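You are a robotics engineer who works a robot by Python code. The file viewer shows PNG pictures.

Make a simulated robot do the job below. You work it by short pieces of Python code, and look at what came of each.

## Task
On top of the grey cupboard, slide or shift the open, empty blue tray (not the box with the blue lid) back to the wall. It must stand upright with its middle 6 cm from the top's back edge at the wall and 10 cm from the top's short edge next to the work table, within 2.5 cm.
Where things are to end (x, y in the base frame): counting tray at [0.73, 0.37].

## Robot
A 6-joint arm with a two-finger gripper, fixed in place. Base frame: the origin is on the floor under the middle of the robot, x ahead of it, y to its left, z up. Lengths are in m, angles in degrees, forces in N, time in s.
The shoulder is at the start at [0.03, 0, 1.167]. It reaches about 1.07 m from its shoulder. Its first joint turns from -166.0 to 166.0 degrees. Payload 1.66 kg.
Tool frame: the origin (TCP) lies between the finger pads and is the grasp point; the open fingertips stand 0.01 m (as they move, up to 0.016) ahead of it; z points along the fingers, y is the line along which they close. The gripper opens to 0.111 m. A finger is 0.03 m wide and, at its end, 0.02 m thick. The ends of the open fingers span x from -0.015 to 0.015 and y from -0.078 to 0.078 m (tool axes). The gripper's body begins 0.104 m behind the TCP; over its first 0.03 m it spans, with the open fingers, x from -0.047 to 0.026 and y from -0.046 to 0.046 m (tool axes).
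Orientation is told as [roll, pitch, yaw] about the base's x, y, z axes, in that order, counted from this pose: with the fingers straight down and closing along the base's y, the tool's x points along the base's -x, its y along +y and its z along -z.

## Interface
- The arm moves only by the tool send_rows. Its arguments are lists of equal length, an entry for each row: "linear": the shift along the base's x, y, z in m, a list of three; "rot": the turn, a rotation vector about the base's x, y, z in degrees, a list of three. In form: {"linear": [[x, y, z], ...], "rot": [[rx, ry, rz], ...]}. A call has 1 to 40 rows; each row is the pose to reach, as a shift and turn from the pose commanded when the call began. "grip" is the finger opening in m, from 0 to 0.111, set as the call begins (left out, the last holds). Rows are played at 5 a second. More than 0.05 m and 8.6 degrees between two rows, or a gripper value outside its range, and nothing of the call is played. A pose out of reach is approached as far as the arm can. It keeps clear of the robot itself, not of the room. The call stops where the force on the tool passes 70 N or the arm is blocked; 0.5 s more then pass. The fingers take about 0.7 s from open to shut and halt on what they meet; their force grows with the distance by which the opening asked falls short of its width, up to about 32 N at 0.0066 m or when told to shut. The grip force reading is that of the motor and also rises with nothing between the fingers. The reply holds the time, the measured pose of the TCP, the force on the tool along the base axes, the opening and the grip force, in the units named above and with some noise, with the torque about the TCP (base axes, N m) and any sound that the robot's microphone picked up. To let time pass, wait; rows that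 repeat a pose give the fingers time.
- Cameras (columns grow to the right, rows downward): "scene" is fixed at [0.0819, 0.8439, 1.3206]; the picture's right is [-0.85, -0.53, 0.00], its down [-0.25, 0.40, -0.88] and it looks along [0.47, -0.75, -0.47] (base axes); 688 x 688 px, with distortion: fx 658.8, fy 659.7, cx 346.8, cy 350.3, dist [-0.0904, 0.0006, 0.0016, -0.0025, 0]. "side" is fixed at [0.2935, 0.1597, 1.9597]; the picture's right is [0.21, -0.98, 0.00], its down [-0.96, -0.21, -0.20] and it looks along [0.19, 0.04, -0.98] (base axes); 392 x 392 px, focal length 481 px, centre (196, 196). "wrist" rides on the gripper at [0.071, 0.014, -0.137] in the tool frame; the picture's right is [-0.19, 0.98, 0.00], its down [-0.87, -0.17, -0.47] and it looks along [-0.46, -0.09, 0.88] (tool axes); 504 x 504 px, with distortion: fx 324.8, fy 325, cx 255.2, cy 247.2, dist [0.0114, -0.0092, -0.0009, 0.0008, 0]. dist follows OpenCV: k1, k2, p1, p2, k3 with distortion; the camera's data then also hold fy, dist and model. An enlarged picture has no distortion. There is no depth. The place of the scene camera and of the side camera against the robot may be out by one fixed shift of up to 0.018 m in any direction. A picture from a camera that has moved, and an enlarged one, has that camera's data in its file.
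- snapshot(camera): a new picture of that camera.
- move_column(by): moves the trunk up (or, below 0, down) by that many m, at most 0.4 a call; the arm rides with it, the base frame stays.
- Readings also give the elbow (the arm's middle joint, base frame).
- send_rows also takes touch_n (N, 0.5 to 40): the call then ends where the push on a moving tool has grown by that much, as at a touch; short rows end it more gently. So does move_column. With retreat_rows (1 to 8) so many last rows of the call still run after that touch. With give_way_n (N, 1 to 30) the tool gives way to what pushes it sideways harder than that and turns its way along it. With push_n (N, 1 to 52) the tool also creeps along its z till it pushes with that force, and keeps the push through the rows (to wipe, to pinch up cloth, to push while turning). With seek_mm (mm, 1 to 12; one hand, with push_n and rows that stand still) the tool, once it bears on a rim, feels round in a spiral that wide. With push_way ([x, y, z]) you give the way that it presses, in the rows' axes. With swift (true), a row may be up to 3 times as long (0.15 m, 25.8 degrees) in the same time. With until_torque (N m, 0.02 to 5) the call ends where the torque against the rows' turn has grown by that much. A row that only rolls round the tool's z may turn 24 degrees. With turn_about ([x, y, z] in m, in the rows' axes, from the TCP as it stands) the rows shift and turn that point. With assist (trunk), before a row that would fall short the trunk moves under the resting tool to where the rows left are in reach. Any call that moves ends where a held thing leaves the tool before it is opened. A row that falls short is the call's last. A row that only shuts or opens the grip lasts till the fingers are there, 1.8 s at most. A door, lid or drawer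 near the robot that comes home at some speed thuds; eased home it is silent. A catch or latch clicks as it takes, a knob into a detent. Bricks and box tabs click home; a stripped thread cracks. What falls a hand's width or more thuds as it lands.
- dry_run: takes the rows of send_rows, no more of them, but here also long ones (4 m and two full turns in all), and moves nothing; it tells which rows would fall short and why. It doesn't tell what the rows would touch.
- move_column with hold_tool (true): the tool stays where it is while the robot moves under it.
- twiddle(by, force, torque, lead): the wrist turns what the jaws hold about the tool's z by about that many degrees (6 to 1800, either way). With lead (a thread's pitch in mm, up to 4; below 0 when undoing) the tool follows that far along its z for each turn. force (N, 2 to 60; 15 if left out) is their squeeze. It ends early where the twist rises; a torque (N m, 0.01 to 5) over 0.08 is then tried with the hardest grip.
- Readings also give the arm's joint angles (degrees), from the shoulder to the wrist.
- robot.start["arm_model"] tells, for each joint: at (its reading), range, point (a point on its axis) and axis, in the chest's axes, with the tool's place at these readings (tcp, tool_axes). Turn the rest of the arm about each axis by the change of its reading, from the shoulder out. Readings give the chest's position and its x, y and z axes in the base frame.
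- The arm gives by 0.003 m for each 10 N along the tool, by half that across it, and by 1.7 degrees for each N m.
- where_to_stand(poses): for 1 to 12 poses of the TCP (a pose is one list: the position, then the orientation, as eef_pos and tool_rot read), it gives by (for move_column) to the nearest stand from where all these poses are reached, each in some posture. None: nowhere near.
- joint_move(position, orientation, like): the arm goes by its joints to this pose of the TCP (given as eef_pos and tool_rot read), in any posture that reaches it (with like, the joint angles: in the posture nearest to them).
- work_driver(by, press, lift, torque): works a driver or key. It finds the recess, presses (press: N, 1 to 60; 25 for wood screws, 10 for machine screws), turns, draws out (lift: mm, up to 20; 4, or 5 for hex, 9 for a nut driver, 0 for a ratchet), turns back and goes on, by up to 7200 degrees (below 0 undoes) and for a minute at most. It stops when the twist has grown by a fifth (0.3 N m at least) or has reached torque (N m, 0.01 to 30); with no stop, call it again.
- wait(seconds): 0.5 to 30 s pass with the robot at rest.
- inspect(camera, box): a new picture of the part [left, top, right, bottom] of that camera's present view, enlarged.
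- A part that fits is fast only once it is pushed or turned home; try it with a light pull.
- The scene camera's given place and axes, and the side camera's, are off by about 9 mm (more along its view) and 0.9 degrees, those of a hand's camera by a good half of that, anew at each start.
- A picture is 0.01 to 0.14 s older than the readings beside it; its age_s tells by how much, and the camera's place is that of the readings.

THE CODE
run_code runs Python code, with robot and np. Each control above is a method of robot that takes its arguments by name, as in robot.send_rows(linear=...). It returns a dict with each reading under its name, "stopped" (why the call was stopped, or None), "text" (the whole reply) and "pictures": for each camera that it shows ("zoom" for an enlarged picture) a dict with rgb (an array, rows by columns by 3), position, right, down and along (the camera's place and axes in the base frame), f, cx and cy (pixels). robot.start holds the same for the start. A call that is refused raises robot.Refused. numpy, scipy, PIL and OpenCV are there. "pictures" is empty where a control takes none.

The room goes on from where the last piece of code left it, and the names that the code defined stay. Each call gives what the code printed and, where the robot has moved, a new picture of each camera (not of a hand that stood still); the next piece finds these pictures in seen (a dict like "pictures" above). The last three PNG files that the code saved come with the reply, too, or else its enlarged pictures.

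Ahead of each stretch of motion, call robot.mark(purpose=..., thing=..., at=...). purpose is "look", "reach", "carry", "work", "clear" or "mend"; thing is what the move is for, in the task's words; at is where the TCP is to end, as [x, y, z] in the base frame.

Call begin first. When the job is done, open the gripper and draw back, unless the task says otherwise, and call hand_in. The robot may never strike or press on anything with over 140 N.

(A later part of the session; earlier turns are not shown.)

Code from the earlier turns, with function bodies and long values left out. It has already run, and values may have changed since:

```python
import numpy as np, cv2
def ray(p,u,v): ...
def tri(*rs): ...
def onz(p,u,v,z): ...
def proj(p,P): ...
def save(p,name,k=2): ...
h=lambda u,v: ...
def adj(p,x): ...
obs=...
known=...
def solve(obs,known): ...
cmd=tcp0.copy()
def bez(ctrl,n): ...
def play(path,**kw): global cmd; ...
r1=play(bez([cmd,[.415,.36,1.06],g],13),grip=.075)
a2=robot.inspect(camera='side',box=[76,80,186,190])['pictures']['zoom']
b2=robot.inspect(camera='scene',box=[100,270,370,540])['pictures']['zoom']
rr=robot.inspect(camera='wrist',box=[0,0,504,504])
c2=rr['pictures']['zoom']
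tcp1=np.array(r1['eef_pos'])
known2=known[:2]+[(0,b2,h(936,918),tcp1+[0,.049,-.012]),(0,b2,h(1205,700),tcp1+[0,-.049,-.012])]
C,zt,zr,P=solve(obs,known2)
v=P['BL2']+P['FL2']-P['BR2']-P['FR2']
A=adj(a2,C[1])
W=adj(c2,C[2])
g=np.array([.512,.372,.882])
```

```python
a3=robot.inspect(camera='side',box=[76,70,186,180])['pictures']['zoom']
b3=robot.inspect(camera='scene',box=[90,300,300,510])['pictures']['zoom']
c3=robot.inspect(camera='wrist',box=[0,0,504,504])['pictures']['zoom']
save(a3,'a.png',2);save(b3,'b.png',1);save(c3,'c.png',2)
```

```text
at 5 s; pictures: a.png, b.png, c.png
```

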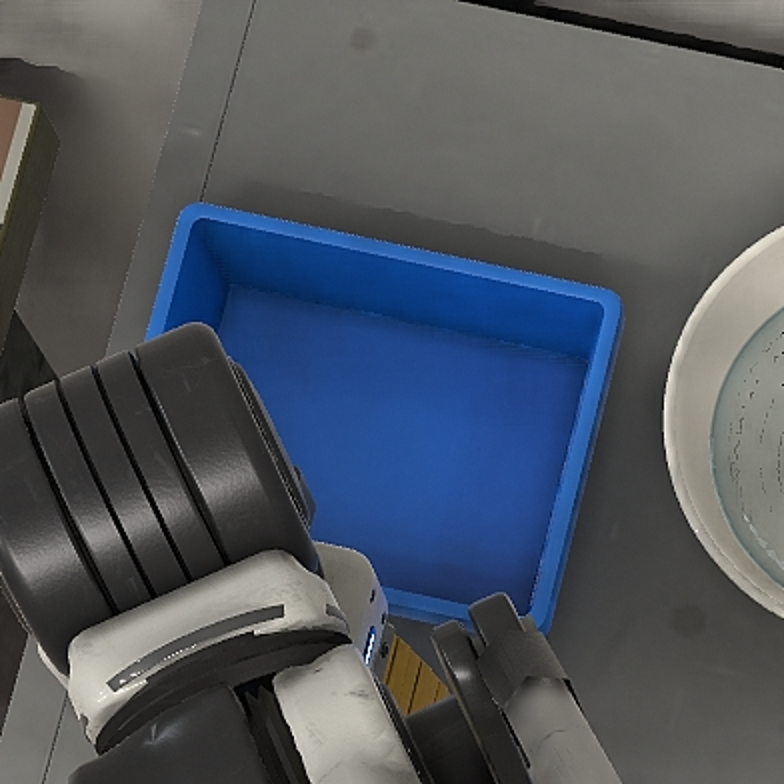

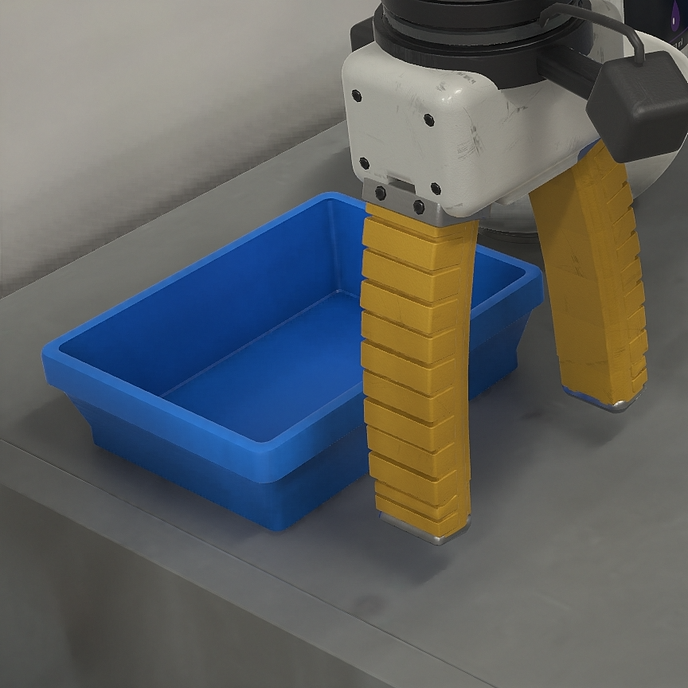

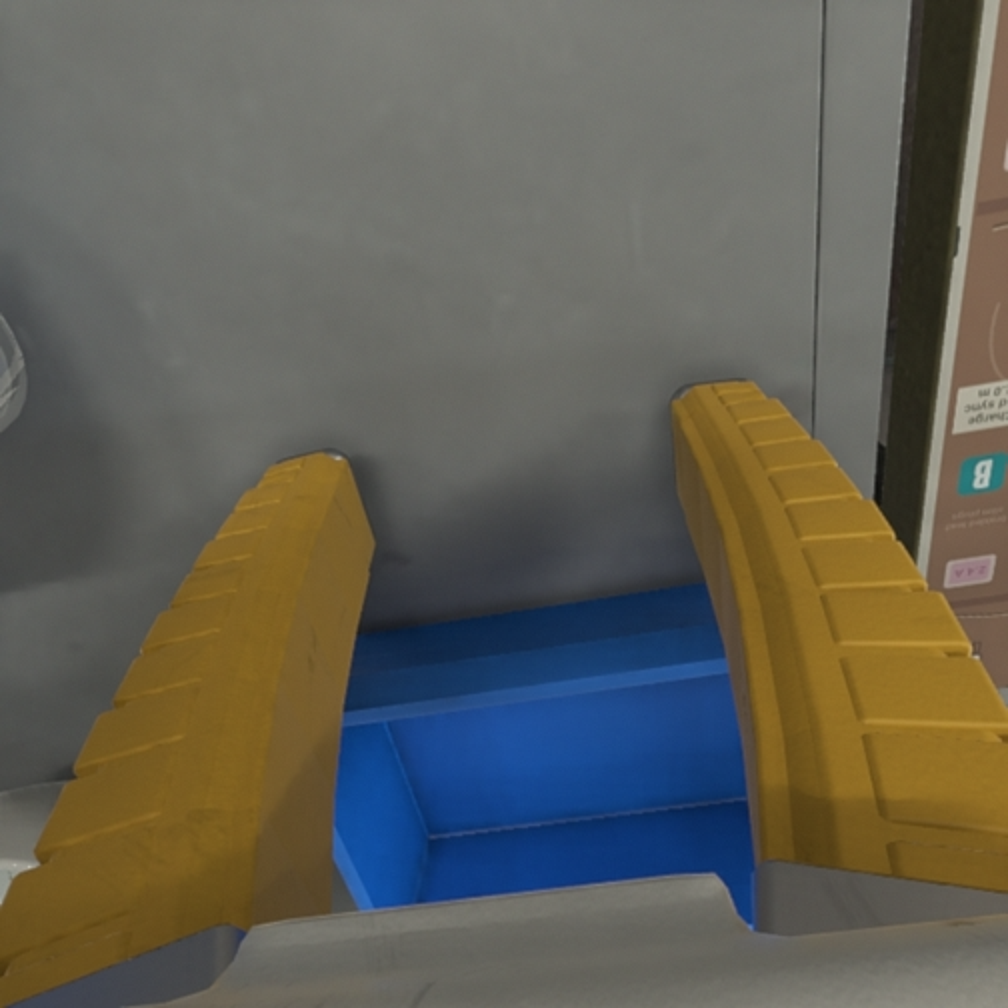

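```python
B=adj(b3,C[0]);A=adj(a3,C[1]);W=adj(c3,C[2])
q=np.array([onz(B,*uv,zr) for uv in((55,348),(330,196),(529,270),(263,445))]);print(q.round(4),q.mean(0))
print([onz(A,*h(*uv),zr).round(4) for uv in((194,216),(606,302))])
print([onz(W,*h(*uv),zr).round(4) for uv in((346,712),(724,659))])
rr=robot.inspect(camera='scene',box=[90,300,300,510]);b4=rr['pictures']['zoom']
def blue(p):
    im=p['rgb'].astype(int);m=(im[...,2]-im[...,0]>60);y,x=np.nonzero(m);return x.min(),y.max(),x.mean().round(1),y.mean().round(1)
print(blue(b3),blue(b4),rr.get('time'))
```

```text
[[0.6735 0.4406 0.8964]
 [0.673  0.3017 0.8964]
 [0.5647 0.3021 0.8964]
 [0.5643 0.4415 0.8964]] [0.61886382 0.37149566 0.8963877 ]
[array([0.6733, 0.4405, 0.8964]), array([0.6723, 0.302 , 0.8964])]
[array([0.5562, 0.3195, 0.8964]), array([0.5571, 0.4137, 0.8964])]
(np.int64(42), np.int64(530), np.float64(251.5), np.float64(360.0)) (np.int64(42), np.int64(530), np.float64(251.5), np.float64(360.0)) None
at 5 s; pictures: 022_zoom.png
```

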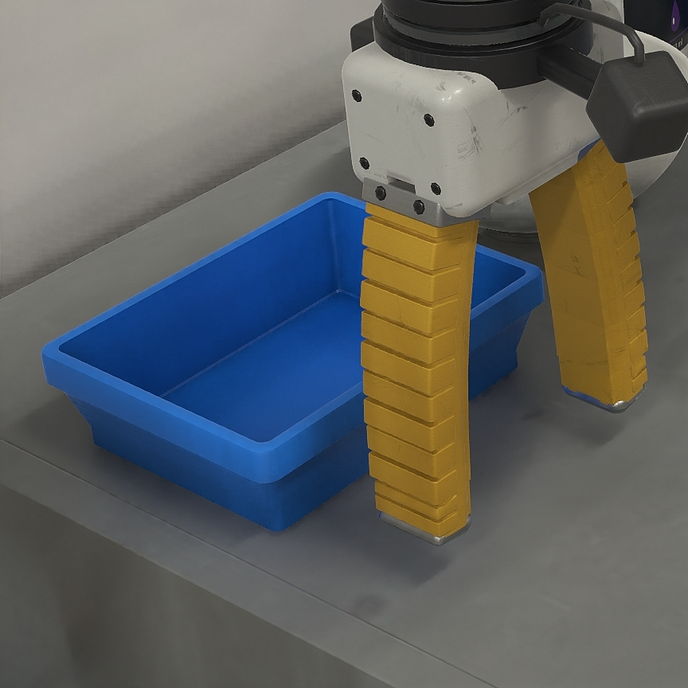

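```python
g=np.array([.651,.371,.882])
robot.mark(purpose='work',thing='open blue tray',at=g.tolist())
r3=play(bez([cmd,g],15))
a4=robot.inspect(camera='side',box=[85,40,205,160])['pictures']['zoom']
b4=robot.inspect(camera='scene',box=[20,290,240,510])['pictures']['zoom']
save(a4,'a.png',2);save(b4,'b.png',1)
```

```text
time: 8.4
eef_pos: [0.651, 0.3704, 0.8808]
tool_rot: [-0.1, 0.0, 0.0]
wrist_force: [0.9, 0.2, 1.3]
moment: [0.01, 0.0, 0.02]
finger_gap: 0.0749
grip_force: 1.0
joint angles: [-30.8, 64.8, 0.0, 124.5, 0.0, 90.0, 30.8]
elbow: [0.3202, 0.173, 1.3257]
joints allow a turn about the tool's z of: [140.0, -200.0]
trunk travel left (down, up): [-0.165, 0.425]
chest position: [0.0006, 0.0002, 1.1665]
chest axes: [[1.0, 0.0, 0.0], [0.0, 1.0, 0.0], [0.0, 0.0, 1.0]]
at 8 s; pictures: scene, wrist, side, a.png, b.png
```

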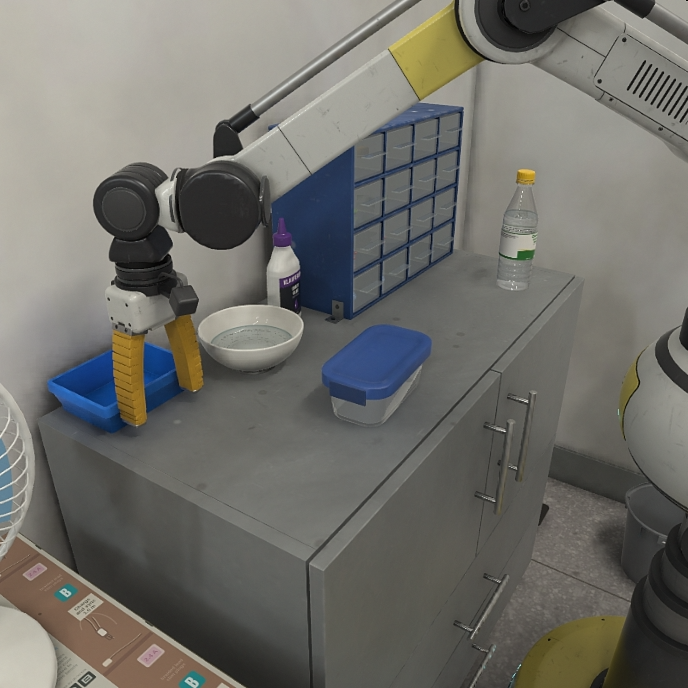

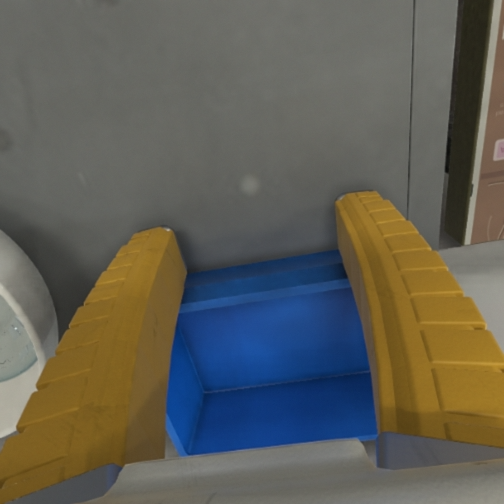

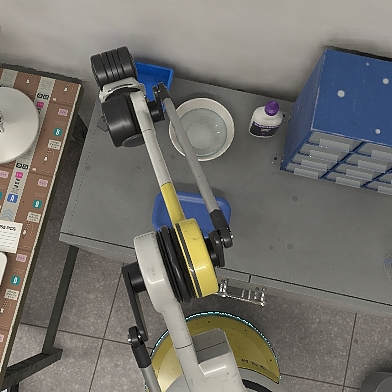

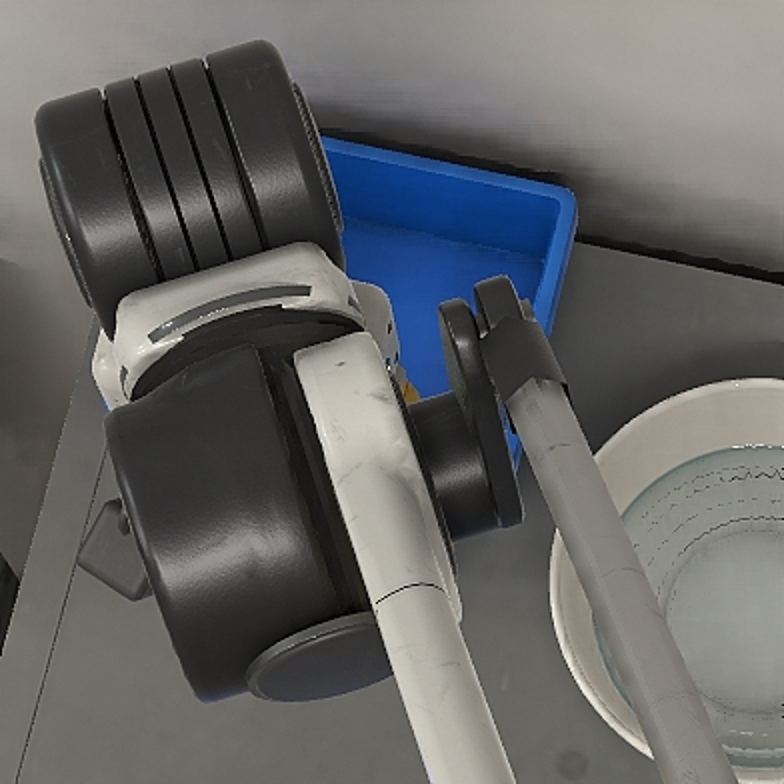

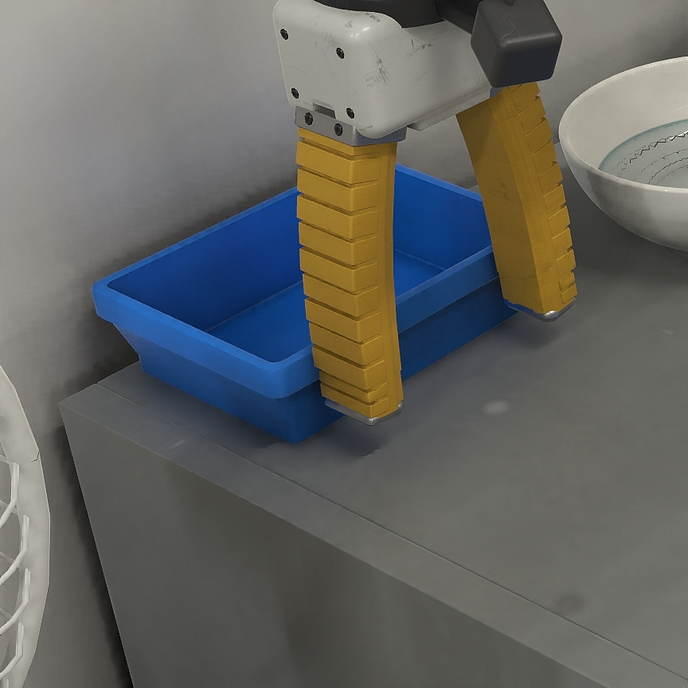

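```python
B=adj(b4,C[0]);A=adj(a4,C[1])
bl,fl=onz(B,103,284,zr),onz(B,275,365,zr);br=onz(A,*h(562,200),zr)
m=(fl+br)/2
print(bl.round(4),fl.round(4),br.round(4),'middle',m.round(4),'from back',P['cupBL'][0]-m[0],'from side',P['cupBL'][1]-m[1])
```

```text
[0.7823 0.4407 0.8964] [0.6718 0.4419 0.8964] [0.7793 0.3015 0.8964] middle [0.7256 0.3717 0.8964] from back 0.06051818355354088 from side 0.0967646025449928
at 8 s; pictures: none, as the robot has not moved
```

```python
g=np.array([.50,.36,1.04])
robot.mark(purpose='clear',thing='open blue tray',at=g.tolist())
ctrl=np.array([cmd,[.57,.371,.892],g]);ts=[.06,.17,.31,.46,.61,.75,.87,.96,1]
path=np.array([(1-t)**2*ctrl[0]+2*t*(1-t)*ctrl[1]+t*t*ctrl[2] for t in ts])
r4=play(path,grip=.111)
a5=robot.inspect(camera='side',box=[85,40,205,160])['pictures']['zoom']
b5=robot.inspect(camera='scene',box=[20,290,240,510])['pictures']['zoom']
save(a5,'a.png',2);save(b5,'b.png',1)
```

```text
time: 10.7
eef_pos: [0.5007, 0.3606, 1.0397]
tool_rot: [-0.1, -0.1, 0.0]
wrist_force: [0.9, 1.0, 0.2]
moment: [-0.02, 0.02, -0.04]
finger_gap: 0.1109
grip_force: 0.2
joint angles: [-37.4, 33.1, 0.0, 123.6, 0.0, 89.9, 37.5]
elbow: [0.1907, 0.1265, 1.4811]
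joints allow a turn about the tool's z of: [130.0, -210.0]
trunk travel left (down, up): [-0.165, 0.425]
chest position: [0.0008, 0.0002, 1.1664]
chest axes: [[1.0, 0.0, -0.0002], [0.0, 1.0, 0.0], [0.0002, 0.0, 1.0]]
at 11 s; pictures: scene, wrist, side, a.png, b.png
```

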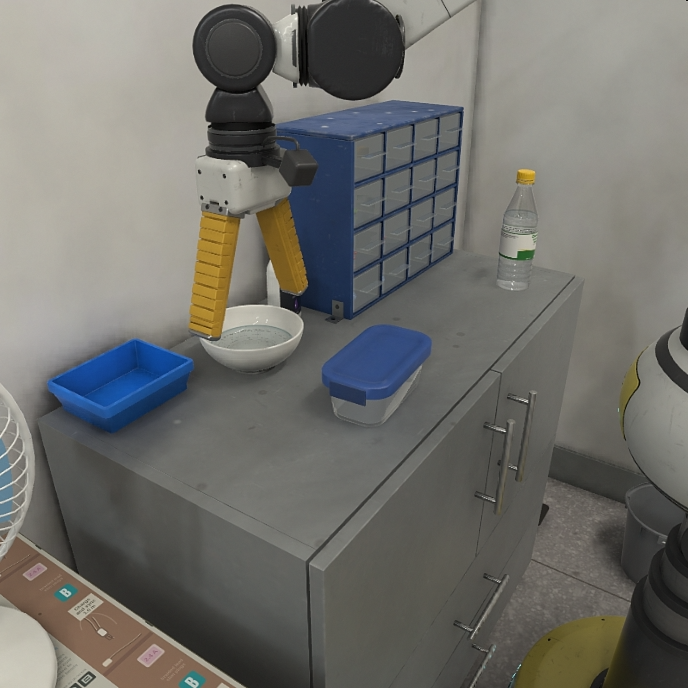

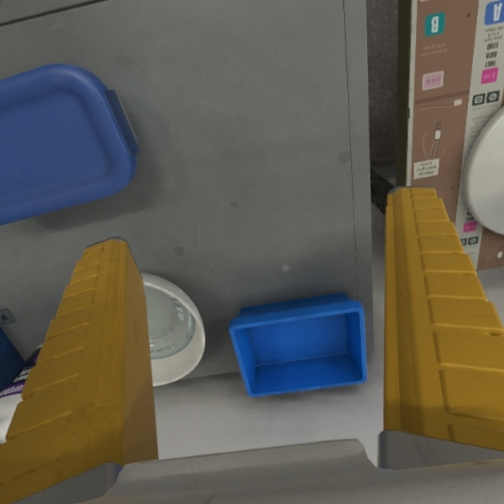

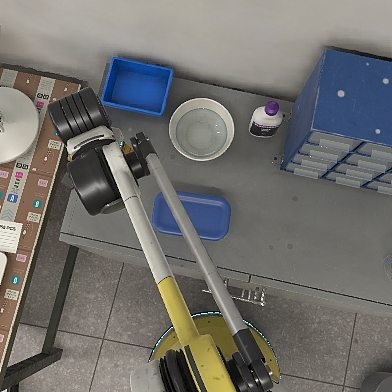

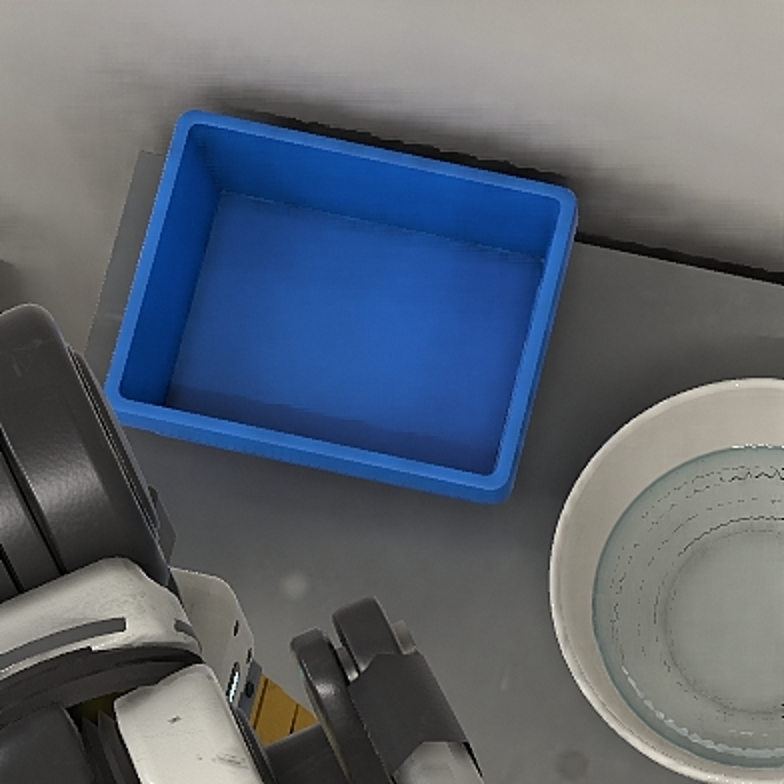

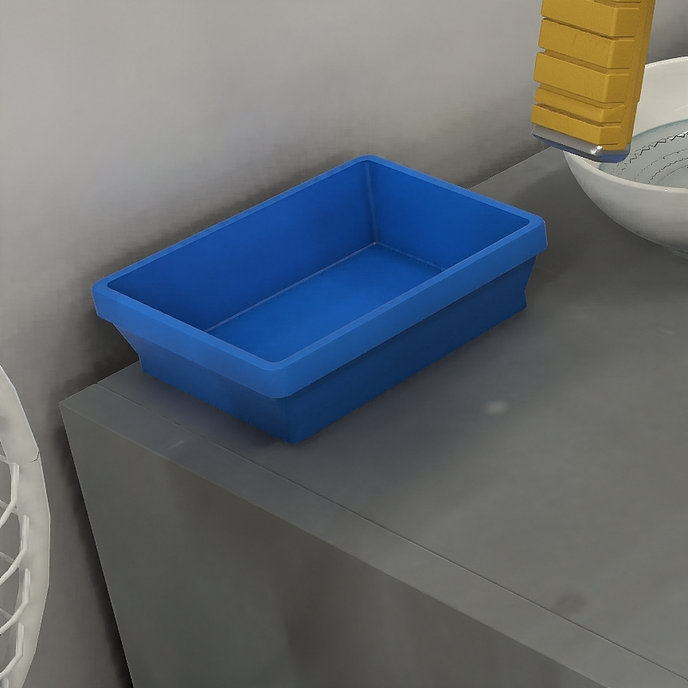

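```python
B=adj(b5,C[0]);A=adj(a5,C[1])
for q in (np.array([onz(B,*uv,zr) for uv in((103,284),(366,159),(533,220),(275,365))]),
          np.array([onz(A,*h(*uv),zr) for uv in((189,122),(562,200),(496,478),(117,396))])):
    m=q.mean(0);print(m.round(4),(P['cupBL']-m[:2]).round(4))
```

```text
[0.7269 0.3718 0.8964] [0.0592 0.0967]
[0.7257 0.3713 0.8964] [0.0603 0.0972]
at 11 s; pictures: none, as the robot has not moved
```

Request:
hand_in()

```text
Handed in.
```

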